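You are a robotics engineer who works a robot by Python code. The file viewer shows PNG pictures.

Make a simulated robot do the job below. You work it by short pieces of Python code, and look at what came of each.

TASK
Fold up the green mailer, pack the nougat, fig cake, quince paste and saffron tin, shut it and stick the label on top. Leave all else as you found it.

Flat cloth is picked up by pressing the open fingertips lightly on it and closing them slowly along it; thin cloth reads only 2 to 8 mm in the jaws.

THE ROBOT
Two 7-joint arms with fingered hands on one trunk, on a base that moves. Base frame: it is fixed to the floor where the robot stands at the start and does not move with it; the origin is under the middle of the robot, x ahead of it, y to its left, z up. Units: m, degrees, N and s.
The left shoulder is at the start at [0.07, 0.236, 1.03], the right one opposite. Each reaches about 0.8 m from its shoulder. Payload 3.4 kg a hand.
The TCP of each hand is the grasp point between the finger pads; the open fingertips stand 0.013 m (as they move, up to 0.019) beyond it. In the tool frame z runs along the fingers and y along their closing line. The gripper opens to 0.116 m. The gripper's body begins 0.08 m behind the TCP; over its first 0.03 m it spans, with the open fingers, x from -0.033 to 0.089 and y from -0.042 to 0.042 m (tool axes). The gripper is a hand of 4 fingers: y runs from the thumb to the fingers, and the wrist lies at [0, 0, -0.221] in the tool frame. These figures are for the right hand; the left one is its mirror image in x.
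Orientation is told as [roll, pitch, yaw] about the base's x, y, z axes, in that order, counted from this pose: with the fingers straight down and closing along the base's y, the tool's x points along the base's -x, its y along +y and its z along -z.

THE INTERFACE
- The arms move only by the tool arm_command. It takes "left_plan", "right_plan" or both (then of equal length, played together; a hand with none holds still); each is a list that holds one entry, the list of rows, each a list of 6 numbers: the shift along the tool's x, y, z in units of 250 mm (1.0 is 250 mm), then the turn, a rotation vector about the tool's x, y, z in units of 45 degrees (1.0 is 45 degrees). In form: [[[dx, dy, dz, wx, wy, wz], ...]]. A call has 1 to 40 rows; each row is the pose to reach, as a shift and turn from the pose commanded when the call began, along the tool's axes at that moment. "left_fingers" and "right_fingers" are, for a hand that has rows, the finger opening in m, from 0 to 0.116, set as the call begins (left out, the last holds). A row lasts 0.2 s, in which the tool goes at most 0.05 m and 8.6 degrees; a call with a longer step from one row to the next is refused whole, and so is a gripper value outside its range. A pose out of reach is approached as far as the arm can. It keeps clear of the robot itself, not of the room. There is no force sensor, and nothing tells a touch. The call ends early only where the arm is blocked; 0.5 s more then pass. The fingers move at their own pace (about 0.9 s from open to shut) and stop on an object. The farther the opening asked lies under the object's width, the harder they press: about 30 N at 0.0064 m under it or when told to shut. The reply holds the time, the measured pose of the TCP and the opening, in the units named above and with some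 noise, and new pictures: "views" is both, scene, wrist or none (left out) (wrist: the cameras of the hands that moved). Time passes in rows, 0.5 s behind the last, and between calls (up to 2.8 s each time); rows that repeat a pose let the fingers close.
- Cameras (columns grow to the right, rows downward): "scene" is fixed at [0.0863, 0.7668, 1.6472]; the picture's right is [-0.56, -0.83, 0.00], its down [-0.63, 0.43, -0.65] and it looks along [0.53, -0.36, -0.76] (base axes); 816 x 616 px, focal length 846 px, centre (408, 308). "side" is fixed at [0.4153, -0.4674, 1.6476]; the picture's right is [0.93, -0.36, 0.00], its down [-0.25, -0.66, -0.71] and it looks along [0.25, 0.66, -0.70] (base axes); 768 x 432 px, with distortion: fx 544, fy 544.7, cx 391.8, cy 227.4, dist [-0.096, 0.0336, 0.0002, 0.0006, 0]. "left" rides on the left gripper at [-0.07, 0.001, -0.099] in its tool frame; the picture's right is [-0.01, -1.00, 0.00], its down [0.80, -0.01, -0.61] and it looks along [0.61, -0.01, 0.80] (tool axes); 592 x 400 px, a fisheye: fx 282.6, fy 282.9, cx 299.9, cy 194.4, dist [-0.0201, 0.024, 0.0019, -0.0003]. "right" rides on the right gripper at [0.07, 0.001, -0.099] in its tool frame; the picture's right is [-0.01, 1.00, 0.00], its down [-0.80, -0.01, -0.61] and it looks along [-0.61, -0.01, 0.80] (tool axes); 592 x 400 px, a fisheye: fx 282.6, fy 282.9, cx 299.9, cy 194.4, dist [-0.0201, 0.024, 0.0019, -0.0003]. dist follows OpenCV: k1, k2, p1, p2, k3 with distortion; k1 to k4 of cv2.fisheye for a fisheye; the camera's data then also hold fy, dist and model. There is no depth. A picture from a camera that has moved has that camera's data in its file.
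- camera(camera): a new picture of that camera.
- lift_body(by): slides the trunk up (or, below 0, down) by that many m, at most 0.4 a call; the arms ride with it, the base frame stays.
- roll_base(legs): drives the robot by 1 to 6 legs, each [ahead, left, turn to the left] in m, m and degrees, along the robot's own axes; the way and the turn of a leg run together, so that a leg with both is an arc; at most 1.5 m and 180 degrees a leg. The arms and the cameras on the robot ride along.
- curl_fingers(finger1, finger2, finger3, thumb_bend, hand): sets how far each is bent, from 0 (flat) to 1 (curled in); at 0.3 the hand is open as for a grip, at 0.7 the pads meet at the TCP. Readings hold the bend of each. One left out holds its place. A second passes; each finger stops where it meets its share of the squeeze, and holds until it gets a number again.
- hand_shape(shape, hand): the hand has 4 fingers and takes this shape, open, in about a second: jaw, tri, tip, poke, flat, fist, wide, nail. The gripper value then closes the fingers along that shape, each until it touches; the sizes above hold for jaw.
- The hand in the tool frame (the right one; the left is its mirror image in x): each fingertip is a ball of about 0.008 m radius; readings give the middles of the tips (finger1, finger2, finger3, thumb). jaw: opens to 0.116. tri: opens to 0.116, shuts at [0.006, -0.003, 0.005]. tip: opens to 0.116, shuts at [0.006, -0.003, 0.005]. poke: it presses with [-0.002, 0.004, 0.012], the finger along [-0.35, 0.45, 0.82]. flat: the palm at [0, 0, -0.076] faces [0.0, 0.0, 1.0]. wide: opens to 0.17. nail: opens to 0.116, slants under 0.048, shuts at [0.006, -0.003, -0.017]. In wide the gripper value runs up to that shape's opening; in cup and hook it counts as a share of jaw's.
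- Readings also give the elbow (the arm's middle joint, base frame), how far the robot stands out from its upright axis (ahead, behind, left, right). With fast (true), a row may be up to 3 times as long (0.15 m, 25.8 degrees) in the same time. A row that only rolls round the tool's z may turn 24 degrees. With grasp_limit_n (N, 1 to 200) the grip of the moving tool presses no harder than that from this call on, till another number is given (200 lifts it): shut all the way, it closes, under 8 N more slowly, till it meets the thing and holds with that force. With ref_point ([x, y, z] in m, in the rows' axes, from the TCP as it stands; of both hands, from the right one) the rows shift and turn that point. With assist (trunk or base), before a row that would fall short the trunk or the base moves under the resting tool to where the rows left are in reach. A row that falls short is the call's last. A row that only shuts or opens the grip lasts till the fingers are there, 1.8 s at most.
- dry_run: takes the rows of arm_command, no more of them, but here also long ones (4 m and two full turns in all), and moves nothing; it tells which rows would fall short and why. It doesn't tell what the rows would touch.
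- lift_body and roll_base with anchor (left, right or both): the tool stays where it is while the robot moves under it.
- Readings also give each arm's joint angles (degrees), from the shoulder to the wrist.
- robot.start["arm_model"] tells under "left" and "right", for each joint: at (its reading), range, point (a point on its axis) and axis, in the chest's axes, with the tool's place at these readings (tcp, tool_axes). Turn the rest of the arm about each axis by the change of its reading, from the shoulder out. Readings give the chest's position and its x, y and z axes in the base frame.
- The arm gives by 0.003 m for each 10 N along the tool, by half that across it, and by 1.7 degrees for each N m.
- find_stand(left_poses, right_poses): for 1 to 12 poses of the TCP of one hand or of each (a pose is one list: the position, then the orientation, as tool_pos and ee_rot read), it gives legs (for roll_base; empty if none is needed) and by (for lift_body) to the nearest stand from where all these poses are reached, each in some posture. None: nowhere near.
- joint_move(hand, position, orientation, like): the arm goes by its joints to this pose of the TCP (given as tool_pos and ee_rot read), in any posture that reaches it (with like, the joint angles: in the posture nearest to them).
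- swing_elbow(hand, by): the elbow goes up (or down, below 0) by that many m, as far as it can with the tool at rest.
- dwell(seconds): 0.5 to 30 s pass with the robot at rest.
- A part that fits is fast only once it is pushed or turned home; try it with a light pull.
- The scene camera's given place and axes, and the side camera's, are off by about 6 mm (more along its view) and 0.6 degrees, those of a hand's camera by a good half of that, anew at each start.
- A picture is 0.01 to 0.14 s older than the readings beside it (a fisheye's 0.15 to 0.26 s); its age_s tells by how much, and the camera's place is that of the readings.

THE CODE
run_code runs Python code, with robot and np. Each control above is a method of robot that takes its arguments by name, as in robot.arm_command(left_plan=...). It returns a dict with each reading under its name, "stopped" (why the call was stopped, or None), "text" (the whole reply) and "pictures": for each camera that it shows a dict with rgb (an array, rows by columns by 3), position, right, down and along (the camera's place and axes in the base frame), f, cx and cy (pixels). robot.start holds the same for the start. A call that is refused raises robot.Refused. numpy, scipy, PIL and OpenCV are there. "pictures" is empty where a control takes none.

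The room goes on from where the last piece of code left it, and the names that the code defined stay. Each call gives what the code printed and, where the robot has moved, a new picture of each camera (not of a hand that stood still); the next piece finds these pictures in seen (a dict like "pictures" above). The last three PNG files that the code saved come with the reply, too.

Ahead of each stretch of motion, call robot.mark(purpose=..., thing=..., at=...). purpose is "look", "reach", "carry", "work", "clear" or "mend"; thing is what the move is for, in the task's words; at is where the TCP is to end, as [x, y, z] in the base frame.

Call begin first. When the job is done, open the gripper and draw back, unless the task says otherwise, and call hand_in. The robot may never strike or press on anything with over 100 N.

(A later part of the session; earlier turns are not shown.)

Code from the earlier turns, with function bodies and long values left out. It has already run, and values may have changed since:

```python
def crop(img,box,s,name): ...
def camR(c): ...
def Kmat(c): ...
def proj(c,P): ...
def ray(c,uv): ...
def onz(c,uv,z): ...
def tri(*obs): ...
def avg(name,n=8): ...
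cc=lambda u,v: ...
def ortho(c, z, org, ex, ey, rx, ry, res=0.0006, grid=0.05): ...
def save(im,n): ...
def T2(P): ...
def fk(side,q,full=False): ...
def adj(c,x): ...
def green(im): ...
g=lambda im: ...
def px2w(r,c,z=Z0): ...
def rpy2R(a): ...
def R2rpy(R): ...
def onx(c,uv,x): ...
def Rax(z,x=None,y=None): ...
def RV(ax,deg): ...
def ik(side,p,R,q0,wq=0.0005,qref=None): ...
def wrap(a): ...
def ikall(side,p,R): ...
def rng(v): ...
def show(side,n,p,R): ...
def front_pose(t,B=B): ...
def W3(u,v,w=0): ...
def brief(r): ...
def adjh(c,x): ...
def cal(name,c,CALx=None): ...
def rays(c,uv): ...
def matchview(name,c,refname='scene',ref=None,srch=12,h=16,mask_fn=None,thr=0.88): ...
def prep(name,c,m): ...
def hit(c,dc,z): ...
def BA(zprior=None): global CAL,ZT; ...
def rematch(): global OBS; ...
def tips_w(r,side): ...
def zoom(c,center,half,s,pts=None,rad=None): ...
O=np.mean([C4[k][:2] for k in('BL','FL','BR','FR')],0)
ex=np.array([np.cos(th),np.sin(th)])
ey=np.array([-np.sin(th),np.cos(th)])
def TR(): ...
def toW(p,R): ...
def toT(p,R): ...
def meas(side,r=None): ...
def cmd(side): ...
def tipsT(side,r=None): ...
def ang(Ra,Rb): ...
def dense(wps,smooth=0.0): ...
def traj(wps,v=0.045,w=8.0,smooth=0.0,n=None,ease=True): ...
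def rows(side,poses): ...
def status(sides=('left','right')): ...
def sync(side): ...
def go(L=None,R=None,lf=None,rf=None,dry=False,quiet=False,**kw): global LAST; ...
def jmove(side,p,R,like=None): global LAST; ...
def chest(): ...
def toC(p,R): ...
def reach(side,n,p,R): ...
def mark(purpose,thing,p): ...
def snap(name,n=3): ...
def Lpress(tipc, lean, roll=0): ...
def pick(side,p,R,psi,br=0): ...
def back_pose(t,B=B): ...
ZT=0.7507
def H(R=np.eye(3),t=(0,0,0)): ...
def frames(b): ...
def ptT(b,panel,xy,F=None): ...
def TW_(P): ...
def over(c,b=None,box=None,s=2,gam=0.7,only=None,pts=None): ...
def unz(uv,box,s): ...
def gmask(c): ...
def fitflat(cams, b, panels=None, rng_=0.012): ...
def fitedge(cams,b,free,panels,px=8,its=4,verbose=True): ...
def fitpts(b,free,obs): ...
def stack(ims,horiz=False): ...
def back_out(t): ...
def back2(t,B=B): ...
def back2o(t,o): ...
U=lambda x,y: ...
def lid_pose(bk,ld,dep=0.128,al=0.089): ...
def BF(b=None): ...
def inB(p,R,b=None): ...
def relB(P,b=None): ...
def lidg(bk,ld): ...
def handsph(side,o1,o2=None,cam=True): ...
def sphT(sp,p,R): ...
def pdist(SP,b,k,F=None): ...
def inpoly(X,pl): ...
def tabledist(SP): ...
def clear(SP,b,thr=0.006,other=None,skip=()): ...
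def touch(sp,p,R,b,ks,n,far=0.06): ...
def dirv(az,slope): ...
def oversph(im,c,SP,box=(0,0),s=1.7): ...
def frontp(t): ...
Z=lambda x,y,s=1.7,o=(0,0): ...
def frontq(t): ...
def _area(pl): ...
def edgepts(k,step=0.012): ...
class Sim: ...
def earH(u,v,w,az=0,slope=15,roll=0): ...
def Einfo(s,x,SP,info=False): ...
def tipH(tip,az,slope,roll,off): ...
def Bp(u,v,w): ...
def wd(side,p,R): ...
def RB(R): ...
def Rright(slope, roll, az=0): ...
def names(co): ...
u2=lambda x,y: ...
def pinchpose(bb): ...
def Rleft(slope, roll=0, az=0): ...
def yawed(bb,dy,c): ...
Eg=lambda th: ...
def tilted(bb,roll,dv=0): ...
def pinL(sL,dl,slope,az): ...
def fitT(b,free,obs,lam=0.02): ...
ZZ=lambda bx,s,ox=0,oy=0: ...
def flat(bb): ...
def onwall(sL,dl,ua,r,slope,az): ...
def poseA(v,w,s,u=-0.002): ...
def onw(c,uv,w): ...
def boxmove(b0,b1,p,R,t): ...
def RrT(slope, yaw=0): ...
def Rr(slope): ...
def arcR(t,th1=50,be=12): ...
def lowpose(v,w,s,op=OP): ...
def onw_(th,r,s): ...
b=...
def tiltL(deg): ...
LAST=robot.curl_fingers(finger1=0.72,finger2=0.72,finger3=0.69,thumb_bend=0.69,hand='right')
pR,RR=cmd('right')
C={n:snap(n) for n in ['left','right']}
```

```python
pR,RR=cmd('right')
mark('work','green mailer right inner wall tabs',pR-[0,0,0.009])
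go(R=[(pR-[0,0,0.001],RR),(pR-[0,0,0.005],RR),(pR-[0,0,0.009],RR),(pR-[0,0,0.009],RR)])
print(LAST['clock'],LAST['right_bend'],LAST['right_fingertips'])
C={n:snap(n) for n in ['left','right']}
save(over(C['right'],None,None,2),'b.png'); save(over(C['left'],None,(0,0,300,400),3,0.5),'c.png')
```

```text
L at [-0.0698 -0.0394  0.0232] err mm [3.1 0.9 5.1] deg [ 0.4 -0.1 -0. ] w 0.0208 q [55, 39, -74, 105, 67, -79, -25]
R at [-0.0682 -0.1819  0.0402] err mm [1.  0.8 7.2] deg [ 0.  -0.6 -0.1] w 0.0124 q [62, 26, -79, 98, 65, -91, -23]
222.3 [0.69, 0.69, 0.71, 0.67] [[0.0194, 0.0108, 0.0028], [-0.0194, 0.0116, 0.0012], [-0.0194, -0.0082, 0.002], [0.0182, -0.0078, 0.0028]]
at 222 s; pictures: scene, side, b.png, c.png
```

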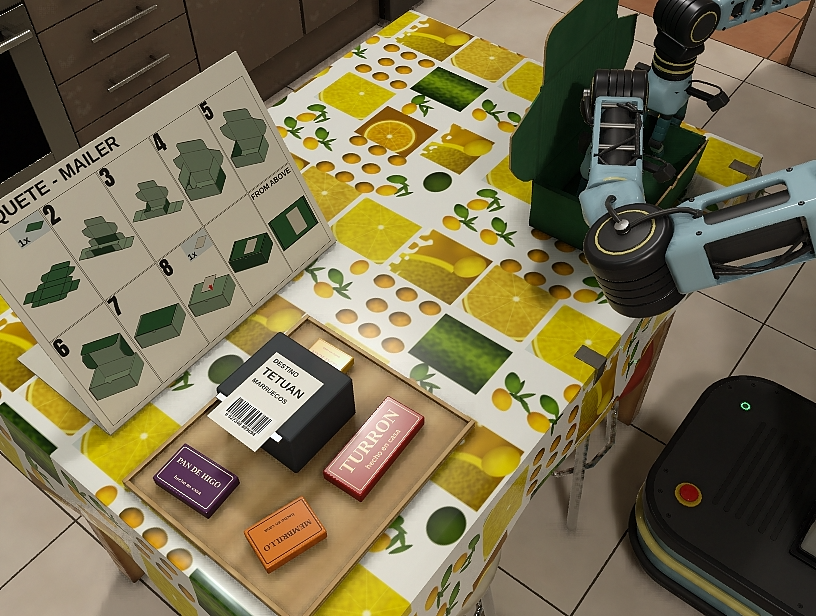

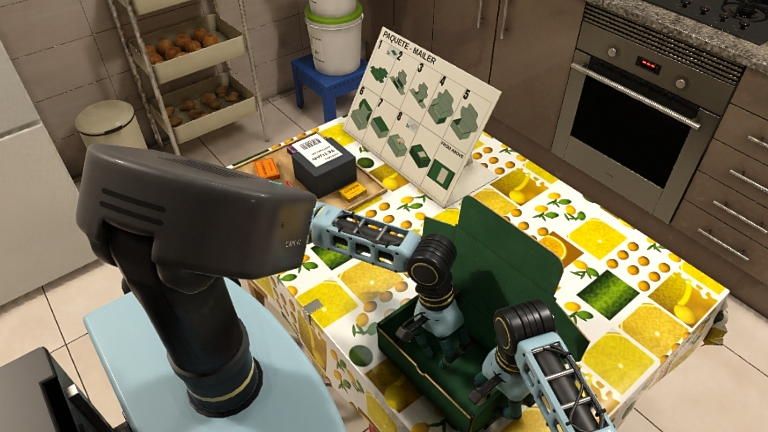

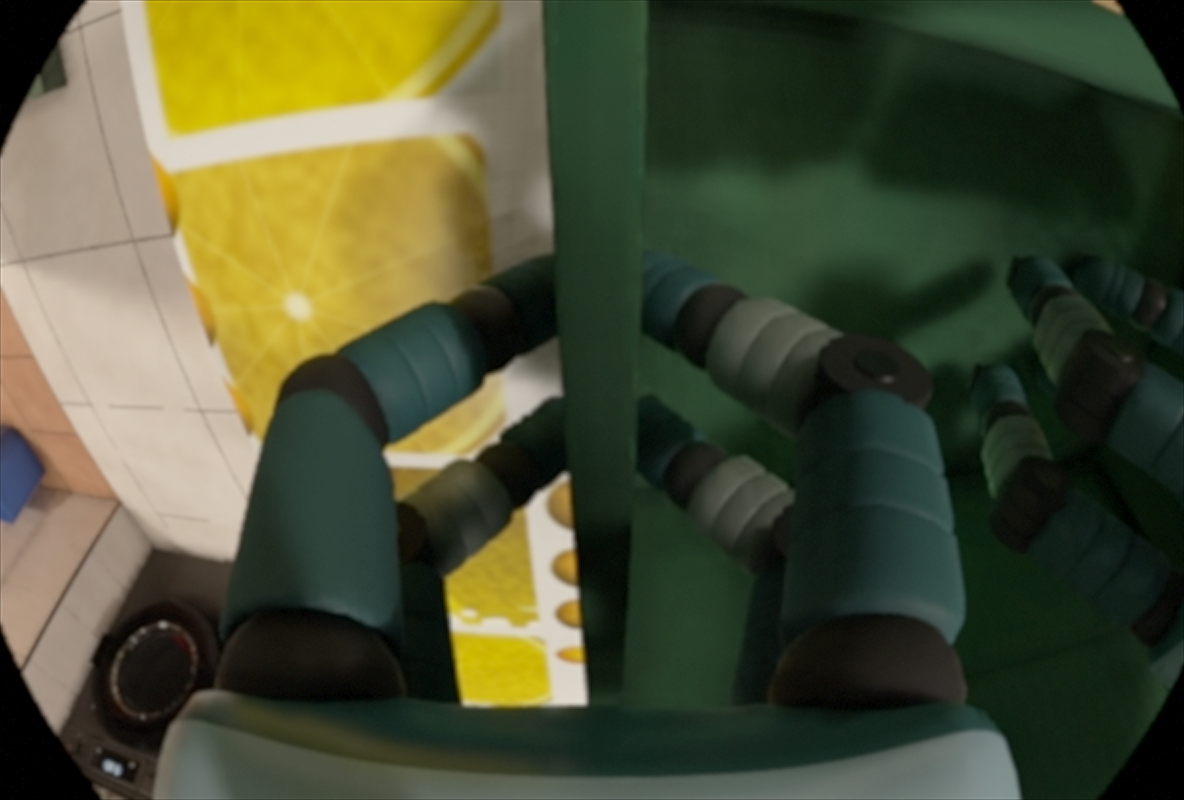

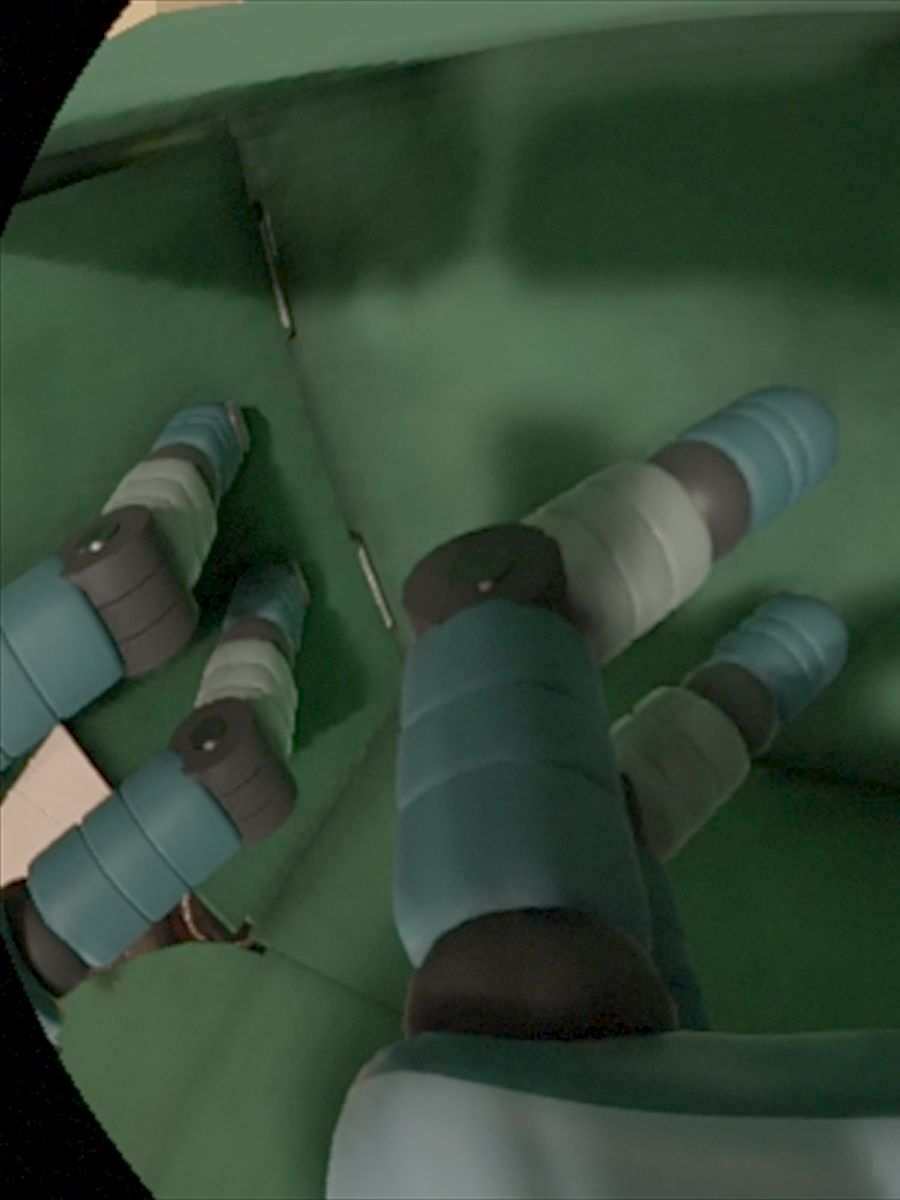

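```python
C.update({n:snap(n,6) for n in ['scene','side']})
save(over(C['scene'],None,(110,300,490,616),3.6,0.8),'a.png')
save(over(C['side'],None,(220,120,420,240),7,0.8),'b.png')
save(over(C['scene'],None,(0,40,350,440),3,0.9),'c.png')
```

```text
at 222 s; pictures: a.png, b.png, c.png
```

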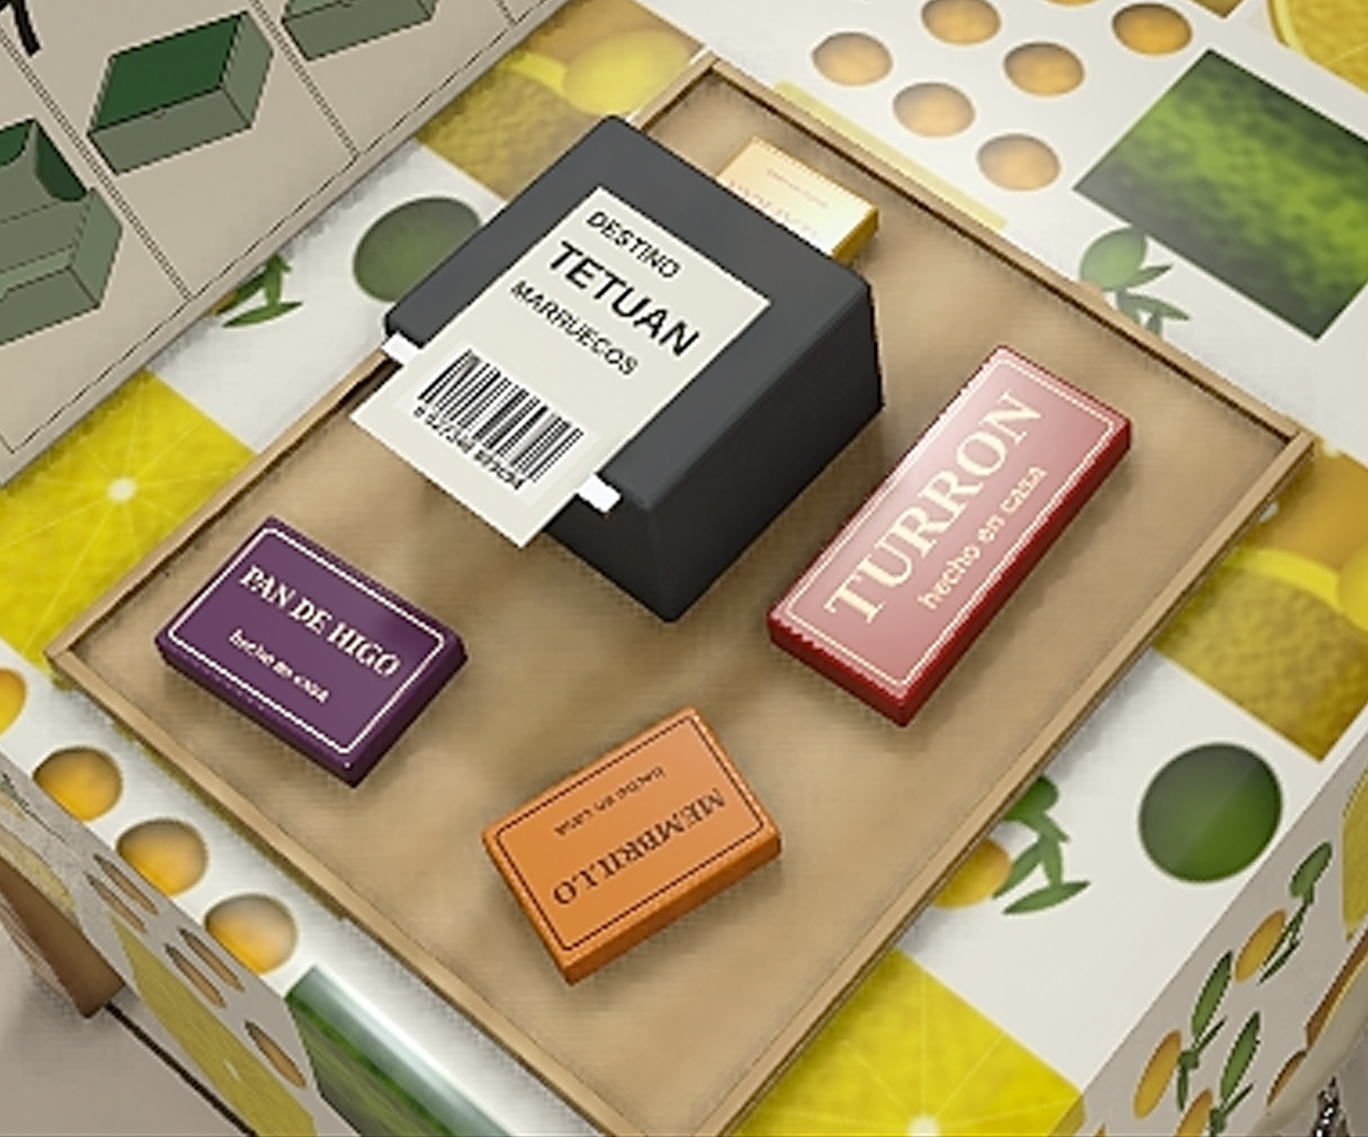

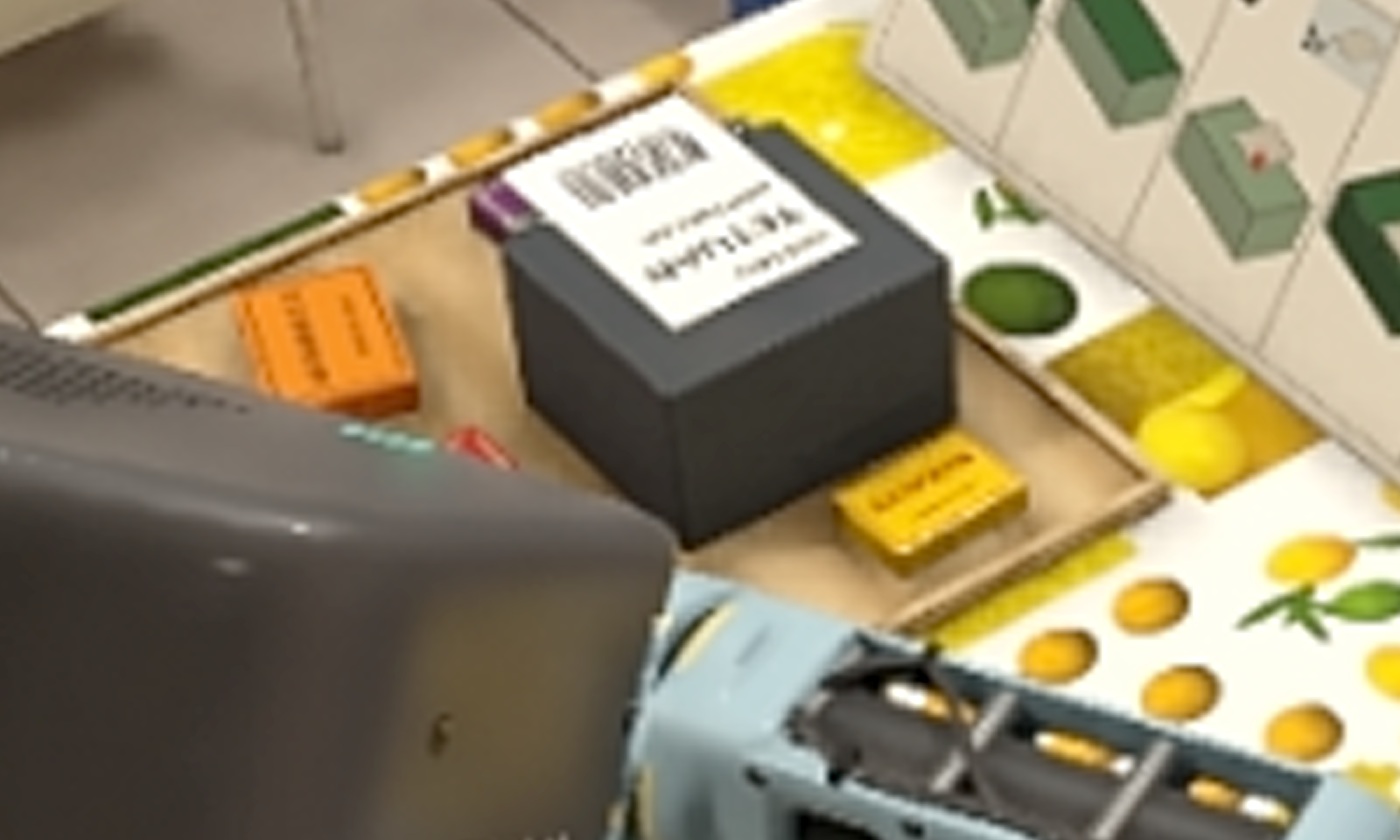

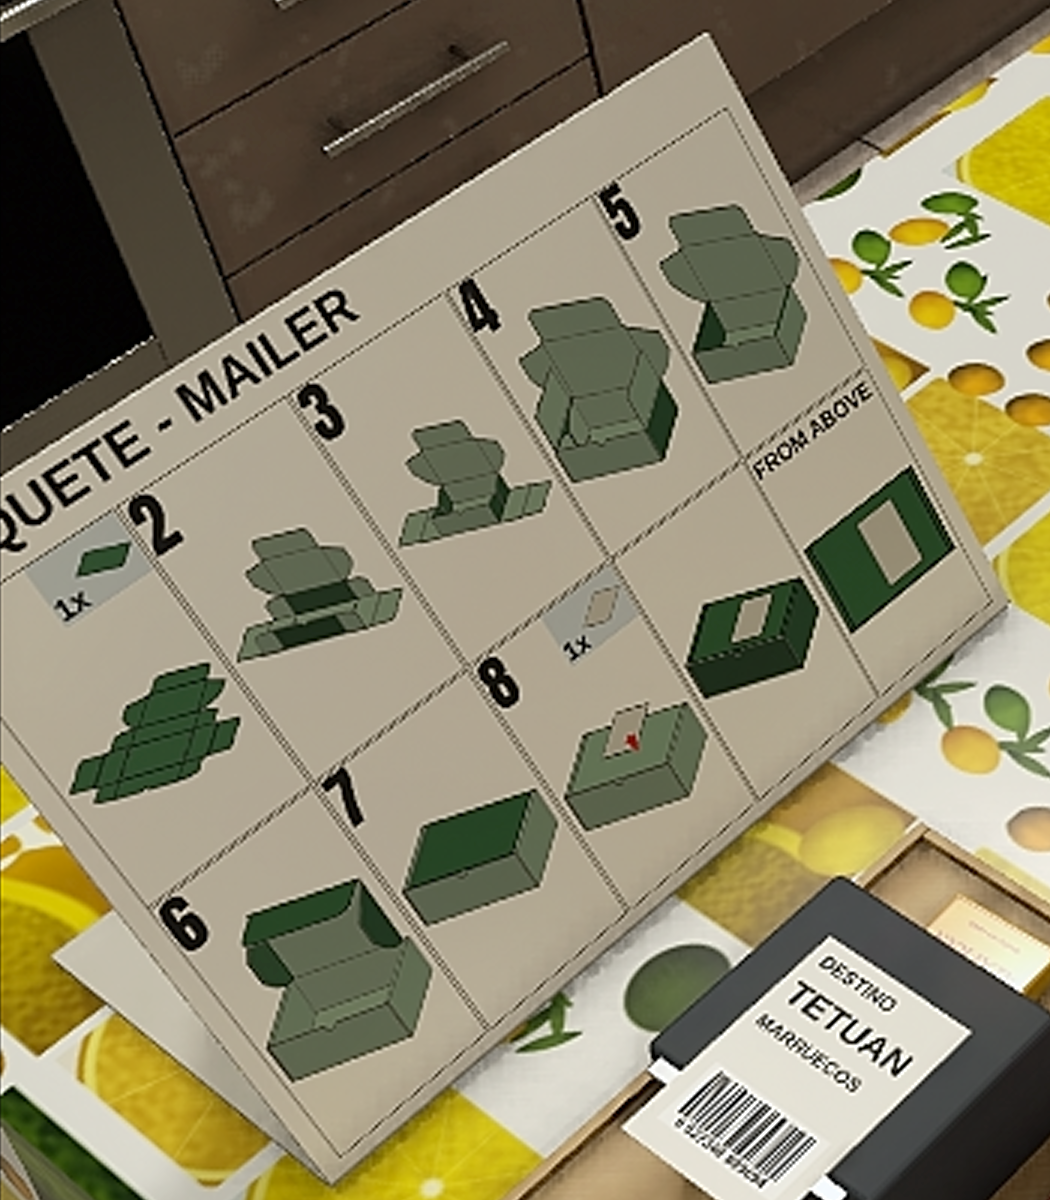

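```python
za=ZZ((110,300),3.6); zb=ZZ((220,120),7); cs,cd=C['scene'],C['side']
def tT(a,b_):
    P,e=tri((cs,za(*a)),(cd,zb(*b_))); return T2(P)-[0,0,ZT],e[0]
for n,a,b_ in [('labA',(599,187),(860,240)),('labB',(769,301),(675,331)),('labC',(521,546),(505,175)),('labD',(351,415),(676,94)),
  ('d++-',(614,115),(948,257)),('d--',(870,284),(670,394)),('d-+',(648,512),(505,247)),('d++',(386,318),(778,122)),('db--',(882,408),(688,548)),('db-+',(671,622),(530,402)),
  ('m1',(692,706),(418,380)),('m4',(482,833),(366,265)),('m3',(568,968),(233,290)),
  ('s1',(755,136),(1028,488)),('s2',(879,207),(903,552)),('tray',(712,57),(1168,485)),('fig',(352,768),(470,200))]:
    P,e=tT(a,b_); print(n,P.round(4),round(e*1000,1))
```

```text
labA [0.0881 0.4962 0.0811] 0.4
labB [0.0115 0.4962 0.0804] 0.4
labC [0.0128 0.6101 0.0795] 0.6
labD [0.0867 0.6099 0.0819] 0.1
d++- [0.1066 0.47   0.0799] 0.7
d-- [-0.0085  0.4701  0.0791] 0.5
d-+ [-0.0083  0.5766  0.0772] 0.9
d++ [0.1078 0.5758 0.0782] 0.3
db-- [-0.009   0.4717  0.0086] 1.1
db-+ [-0.0079  0.5766  0.0069] 0.3
m1 [-0.0396  0.5989  0.0198] 0.3
m4 [-0.0189  0.6704  0.02  ] 0.9
m3 [-0.0685  0.6855  0.0222] 1.3
s1 [0.0979 0.4146 0.0172] 0.6
s2 [0.0414 0.4124 0.0195] 0.8
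tray [0.1416 0.3917 0.0092] 0.1
fig [0.0306 0.6794 0.0199] 0.7
at 222 s; pictures: none, as the robot has not moved
```

```python
def rect(c,z,pts,w):
    P=np.array([onw(c,z(*p),w) for p in pts]); e1=(P[1]-P[0]+P[2]-P[3])/2; e2=(P[3]-P[0]+P[2]-P[1])/2
    print(P[:,:2].round(4).tolist()); print(' centre',P.mean(0).round(4),'sides',np.linalg.norm(e1).round(4),np.linalg.norm(e2).round(4),'ang',np.degrees(np.arctan2(e1[1],e1[0])).round(1),np.degrees(np.arctan2(e2[1],e2[0])).round(1)); return P
print('turron'); rect(cs,za,[(1001,344),(1131,422),(903,706),(769,621)],0.021)
print('membrillo'); rect(cs,za,[(692,705),(781,838),(568,969),(481,833)],0.021)
print('fig'); rect(cs,za,[(268,513),(467,645),(352,770),(154,641)],0.021)
print('saffron side'); rect(cd,zb,[(960,430),(1029,488),(903,552),(834,494)],0.019)
print('tray'); rect(cs,za,[(712,52),(1318,438),(690,1180),(44,655)],0.012)
# heights from vertical edges
for n,top,bot,wt in [('turron',(903,706),(906,726),0.021),('memb',(568,969),(573,985),0.021),('fig',(352,770),(357,788),0.021),('saff',(879,207),(879,228),0.019)]:
    P=onw(cs,za(*top),wt); best=min(np.arange(0,0.04,0.0005),key=lambda h:np.linalg.norm(proj(cs,TW_(P-[0,0,h]))[0]-za(*bot))); print(n,'h',best)
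P=onw(cd,zb(418,380),0.021); print(min(np.arange(0,0.04,0.0005),key=lambda h:np.linalg.norm(proj(cd,TW_(P-[0,0,h]))[0]-zb(420,408))))
P=onw(cd,zb(903,552),0.019); print(min(np.arange(0,0.04,0.0005),key=lambda h:np.linalg.norm(proj(cd,TW_(P-[0,0,h]))[0]-zb(904,578))))
```

```text
turron
[[-0.0317, 0.4328], [-0.0863, 0.4307], [-0.0932, 0.5586], [-0.0396, 0.5619]]
 centre [-0.0627  0.496   0.021 ] sides 0.0542 0.1288 ang -177.2 93.3
membrillo
[[-0.0402, 0.5991], [-0.0922, 0.6156], [-0.0696, 0.6856], [-0.0182, 0.6707]]
 centre [-0.055   0.6427  0.021 ] sides 0.0541 0.0742 ang 163.1 72.5
fig
[[0.1186, 0.6331], [0.0314, 0.6275], [0.0287, 0.6803], [0.1122, 0.688]]
 centre [0.0727 0.6572 0.021 ] sides 0.0856 0.054 ang -175.6 94.9
saffron side
[[0.0962, 0.4527], [0.0962, 0.4124], [0.0427, 0.4132], [0.0417, 0.4529]]
 centre [0.0692 0.4328 0.019 ] sides 0.04 0.054 ang -89.3 179.4
tray
[[0.1414, 0.3915], [-0.137, 0.3925], [-0.1377, 0.7077], [0.1421, 0.7112]]
 centre [0.0022 0.5507 0.012 ] sides 0.2791 0.3174 ang -179.7 90.0
turron h 0.0135
memb h 0.012
fig h 0.012
saff h 0.0125
0.013000000000000001
0.012
at 222 s; pictures: none, as the robot has not moved
```

```python
im=ortho(C['scene'],0.0,O,ex,ey,(-0.9,0.3),(-0.6,0.9),res=0.0015,grid=0.1); save(im,'a.png')
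save(over(C['scene'],None,(400,280,816,616),3,0.7),'b.png')
print(T2(np.r_[LAST['robot x, y, heading'][:2],0]),LAST['robot x, y, heading'],T2(np.array(LAST['chest position'])))
```

```text
[-0.5017 -0.1188  0.    ] [0.3127, -0.1991, 17.4] [-0.5017 -0.1208  1.1305]
at 222 s; pictures: a.png, b.png
```

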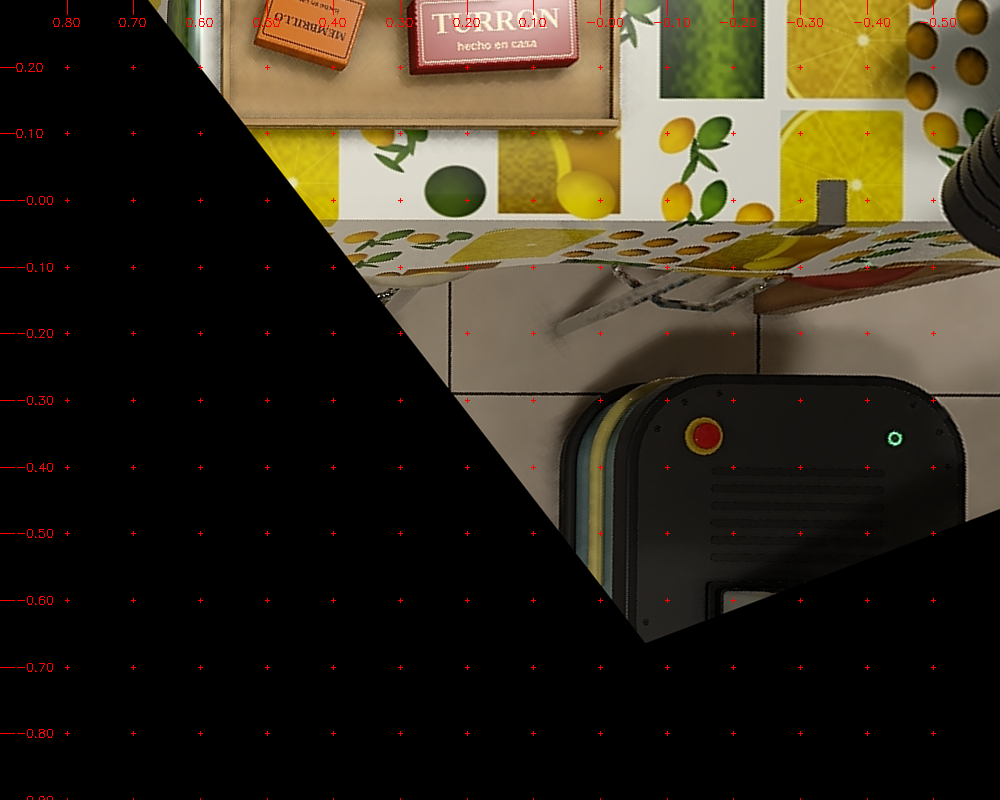

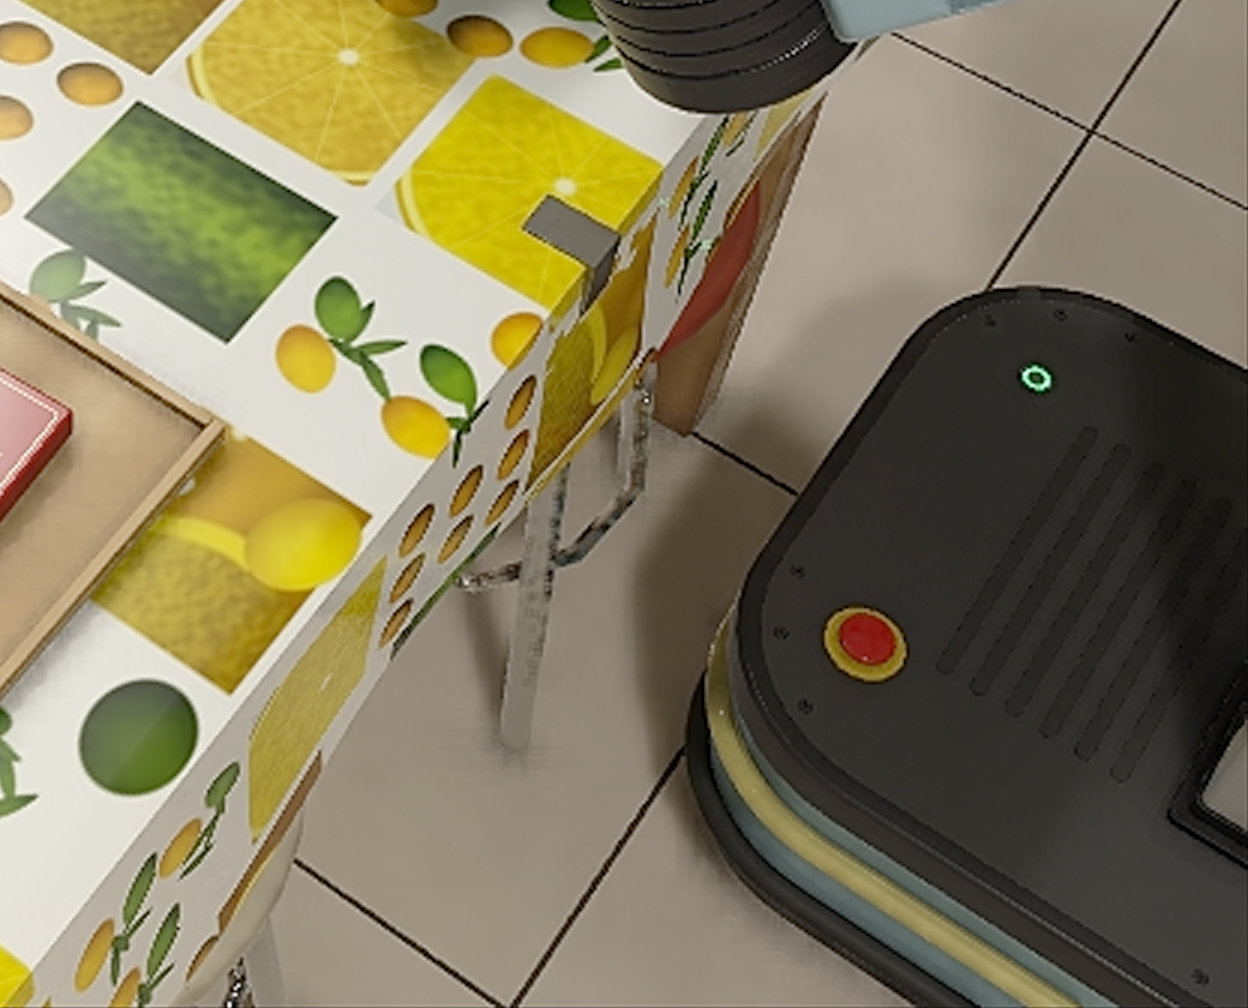

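```python
zz=ZZ((400,280),3)
for z in(0.40,0.45,0.5):
    print(z,'red',[T2(onz(cs,zz(*p),z))[:2].round(3).tolist() for p in[(758,215),(735,275),(690,330)]],'cream',[T2(onz(cs,zz(*p),z))[:2].round(3).tolist() for p in[(300,830),(285,885),(245,945),(205,985)]])
for z in(0,0.1,0.2,0.3,0.4):
    print(z,'leg1',[T2(onz(cs,zz(*p),z))[:2].round(3).tolist() for p in[(515,745),(545,510)]],'leg2',[T2(onz(cs,zz(*p),z))[:2].round(3).tolist() for p in[(258,940),(268,1005)]])
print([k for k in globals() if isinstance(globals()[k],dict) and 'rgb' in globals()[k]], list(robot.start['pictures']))
S0=robot.start['pictures']
save(stack([S0[k]['rgb'] for k in ('left','right') if k in S0],True),'a.png') if 'left' in S0 else None
```

```text
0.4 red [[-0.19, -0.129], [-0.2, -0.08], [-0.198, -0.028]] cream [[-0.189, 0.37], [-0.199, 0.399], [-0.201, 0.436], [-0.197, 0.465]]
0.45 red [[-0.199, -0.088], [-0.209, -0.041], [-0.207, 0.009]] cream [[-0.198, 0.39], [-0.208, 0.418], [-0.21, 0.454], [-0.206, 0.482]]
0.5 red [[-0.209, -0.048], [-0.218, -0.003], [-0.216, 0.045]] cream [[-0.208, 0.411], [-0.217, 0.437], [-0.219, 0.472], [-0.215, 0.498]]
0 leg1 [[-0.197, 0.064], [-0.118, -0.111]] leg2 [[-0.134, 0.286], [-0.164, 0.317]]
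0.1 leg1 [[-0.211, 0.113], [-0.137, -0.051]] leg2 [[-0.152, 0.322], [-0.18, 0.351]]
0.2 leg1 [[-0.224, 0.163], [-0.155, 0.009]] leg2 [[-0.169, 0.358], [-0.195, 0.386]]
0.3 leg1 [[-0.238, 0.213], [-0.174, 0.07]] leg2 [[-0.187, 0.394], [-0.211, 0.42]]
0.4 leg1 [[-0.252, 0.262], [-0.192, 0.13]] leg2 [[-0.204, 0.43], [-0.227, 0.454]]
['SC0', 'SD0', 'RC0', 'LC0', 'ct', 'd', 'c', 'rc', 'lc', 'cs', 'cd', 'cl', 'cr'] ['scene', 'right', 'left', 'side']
at 222 s; pictures: a.png
```

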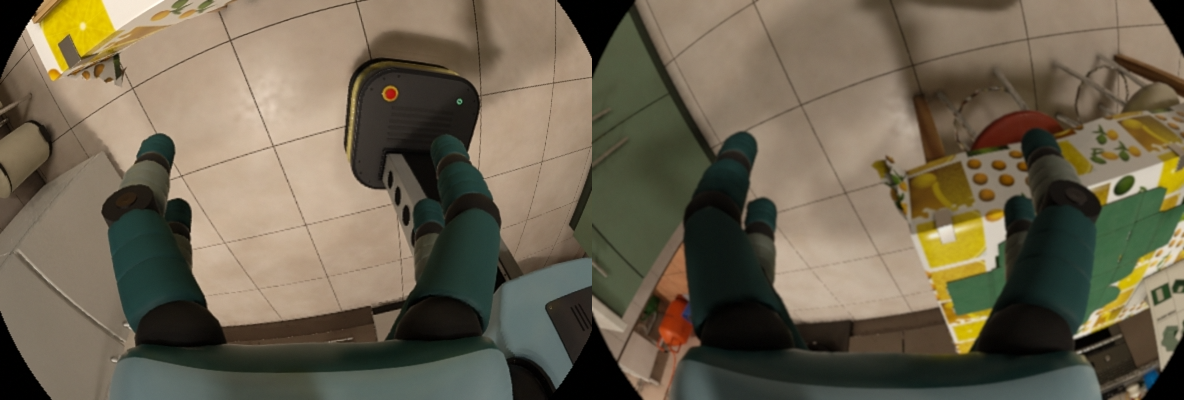

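```python
im=ortho(S0['right'],0.0,O,ex,ey,(-0.7,0.2),(-0.4,1.0),res=0.0012,grid=0.1); im2=ortho(S0['left'],0.0,O,ex,ey,(-1.2,-0.1),(-0.4,1.0),res=0.0018,grid=0.1)
save((255*(im/255.)**0.7).astype(np.uint8),'a.png'); save(im2,'b.png')
```

```text
at 222 s; pictures: a.png, b.png
```

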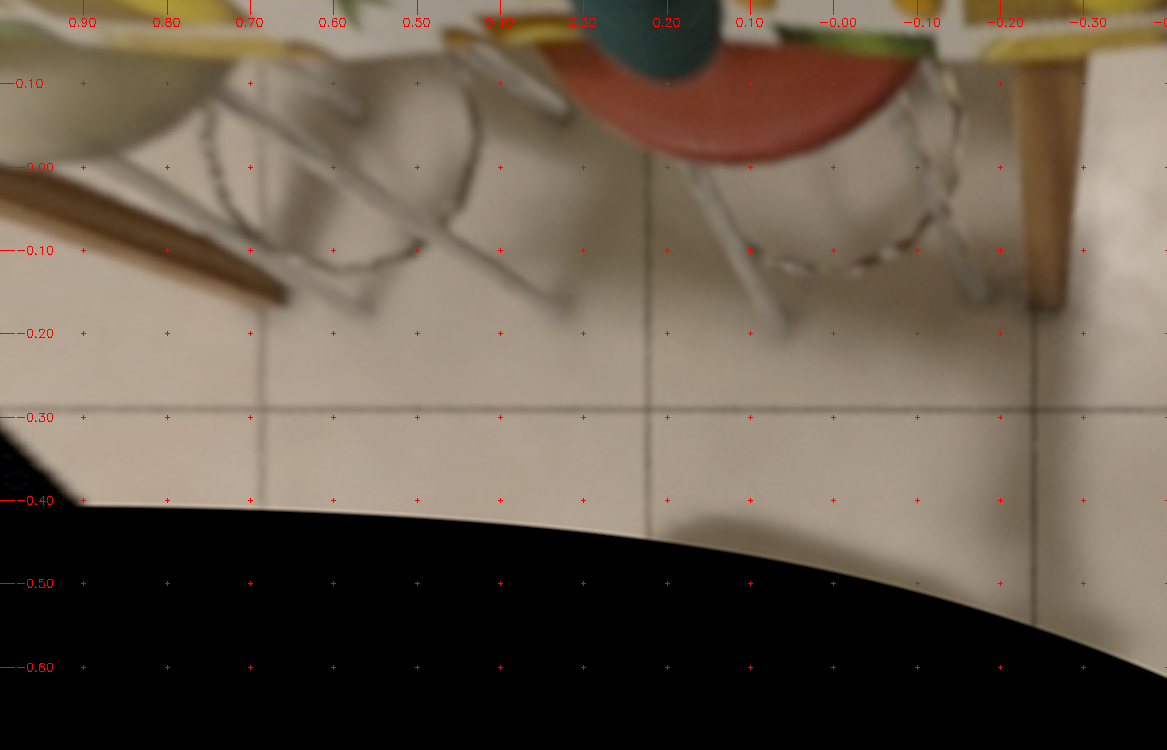

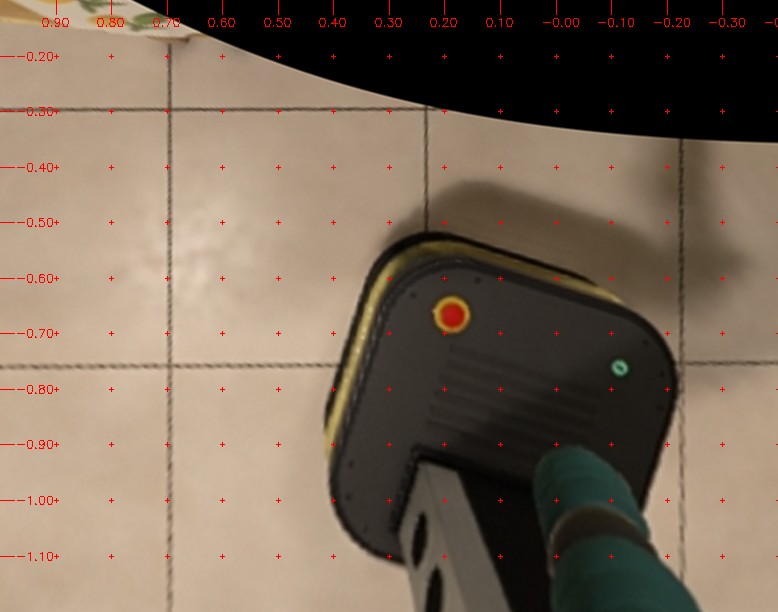

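```python
pL,RL=cmd('left'); pR,RR=cmd('right')
def Rv(yaw): return RV([0,0,1],yaw)@Rax([0,0,-1],x=[1,0,0])
DV=0.384
pLe=np.array([-0.072,0.496-DV,0.125])
wL=[(pL,RL),(pL+[0,0.004,0.10],Rv(2)),(pLe,Rv(3.3))]
tL_=traj(wL,v=0.04,smooth=0.012)
tR_=traj([(pR,RR),(pR+[0,0,0.0075],RR)],n=2)
for i,(p,R) in enumerate(tL_): print(p.round(3),clear(sphT(handsph('left',0.02),p,R),b,0.012,sphT(handsph('right',0.006),pR,RR)))
mark('clear','green mailer',pLe)
go(L=tL_,R=tR_)
```

```text
[-0.073 -0.04   0.035] {}
[-0.073 -0.038  0.07 ] {}
[-0.073 -0.036  0.104] {}
[-0.073 -0.009  0.119] {}
[-0.073  0.026  0.121] {}
[-0.072  0.06   0.123] {}
[-0.072  0.095  0.124] {}
[-0.072  0.112  0.125] {}
L at [-0.0725  0.1116  0.1262] err mm [-0.5 -0.4  1.2] deg [ 0.1 -0.2  0.1] w 0.0211 q [63, 59, -64, 116, 78, -97, -34]
R at [-0.0702 -0.1813  0.0401] err mm [-1.1  1.3 -0.4] deg [-0.1 -0.3 -0.1] w 0.012 q [62, 26, -79, 99, 65, -92, -23]
at 225 s; pictures: scene, left, side
```

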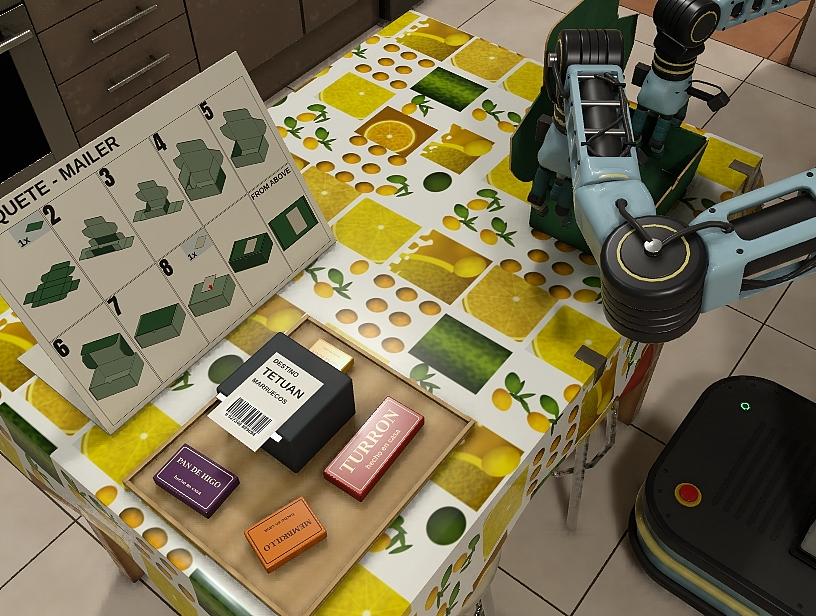

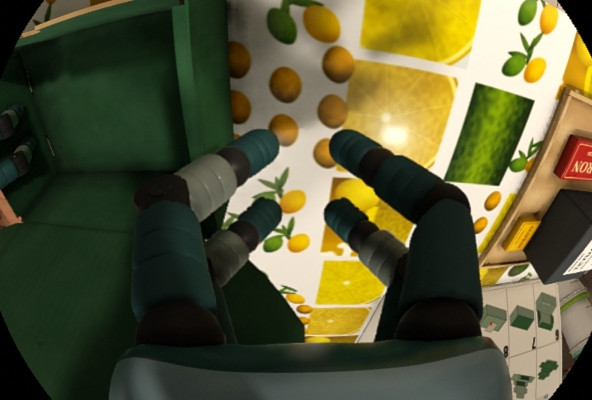

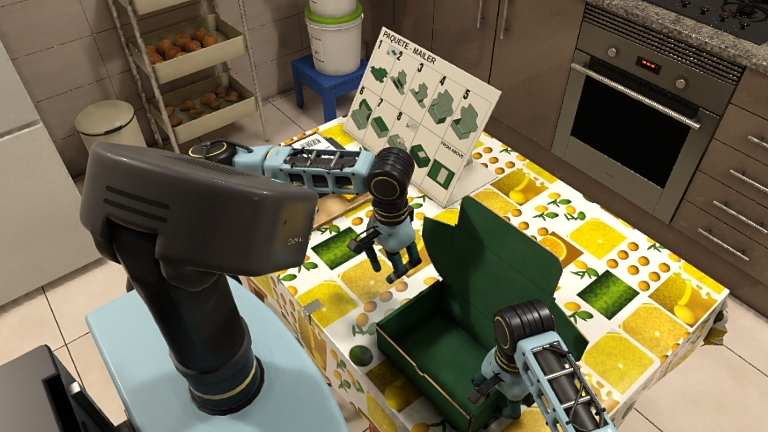

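```python
mark('reach','nougat',np.array([-0.069,0.496,0.125]))
LAST=robot.roll_base(legs=[[0.0,DV,0.0]],anchor='right')
print(LAST['stopped']); print(LAST['text'][:300])
print(T2(np.array(LAST['chest position'])),LAST['robot x, y, heading'])
status()
sync('left'); sync('right')
def wd(side,p,R):
    c,A=chest(); sh=c+A@np.array([0.07,0.236 if side=='left' else -0.236,0.0]); sh=T2(sh)-[0,0,ZT]
    return np.linalg.norm(p-0.2214*R[:,2]-sh)
```

```text
None
clock: 233.4
left_tool_pos: [0.5361, 0.5181, 0.8762]
left_ee_rot: [-0.2, 0.2, -158.6]
left_gripper_width: 0.0211
left_shape: wide
left_bend: [0.63, 0.63, 0.63, 0.63]
left_fingertips: [[-0.0198, 0.0172, 0.0038], [0.0187, 0.0186, 0.0047], [0.0193, -0.0178, 0.0037], [-0.0187, -0.0177, 0.0041]]
left_joi
[-0.4969  0.2619  1.1313] [0.1994, 0.1659, 17.6]
L at [-0.0684  0.4949  0.1259] err mm [  3.6 382.9   0.9] deg [ 0.2 -0.2  0.2] w 0.0211 q [62, 59, -64, 116, 78, -97, -34]
R at [-0.0684 -0.1827  0.0413] err mm [ 0.8 -0.1  0.8] deg [-0.1 -0.2  0.1] w 0.012 q [55, 78, -70, 95, 82, -76, -76]
at 233 s; pictures: scene, left, side
```

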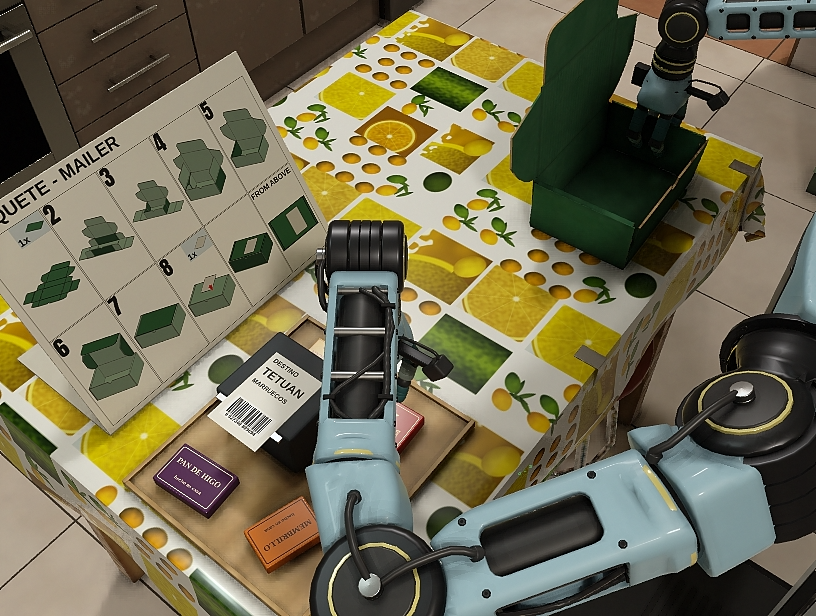

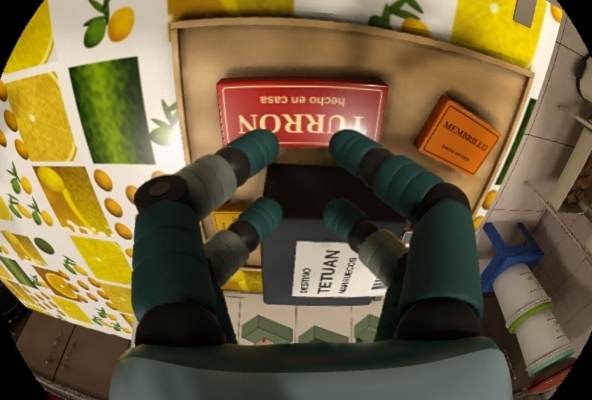

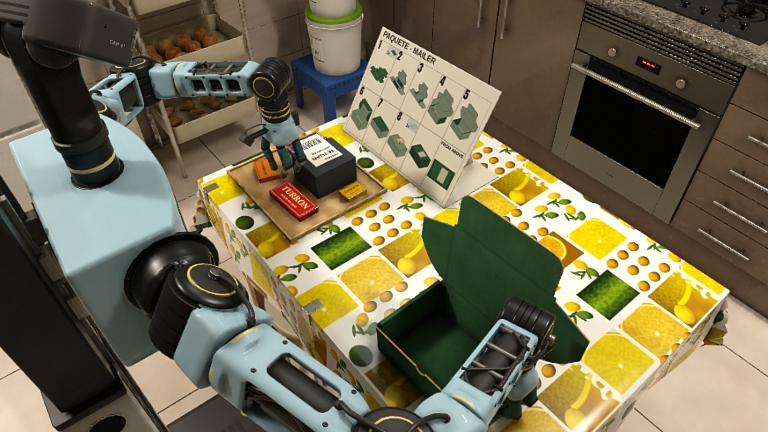

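```python
C={n:snap(n,4) for n in ['scene','side','left','right']}; cl=C['left']
save(over(cl,None,(150,0,550,320),3.4,0.7),'a.png')
save(over(C['side'],None,(220,120,420,260),6,0.8),'b.png')
```

```text
at 233 s; pictures: a.png, b.png
```

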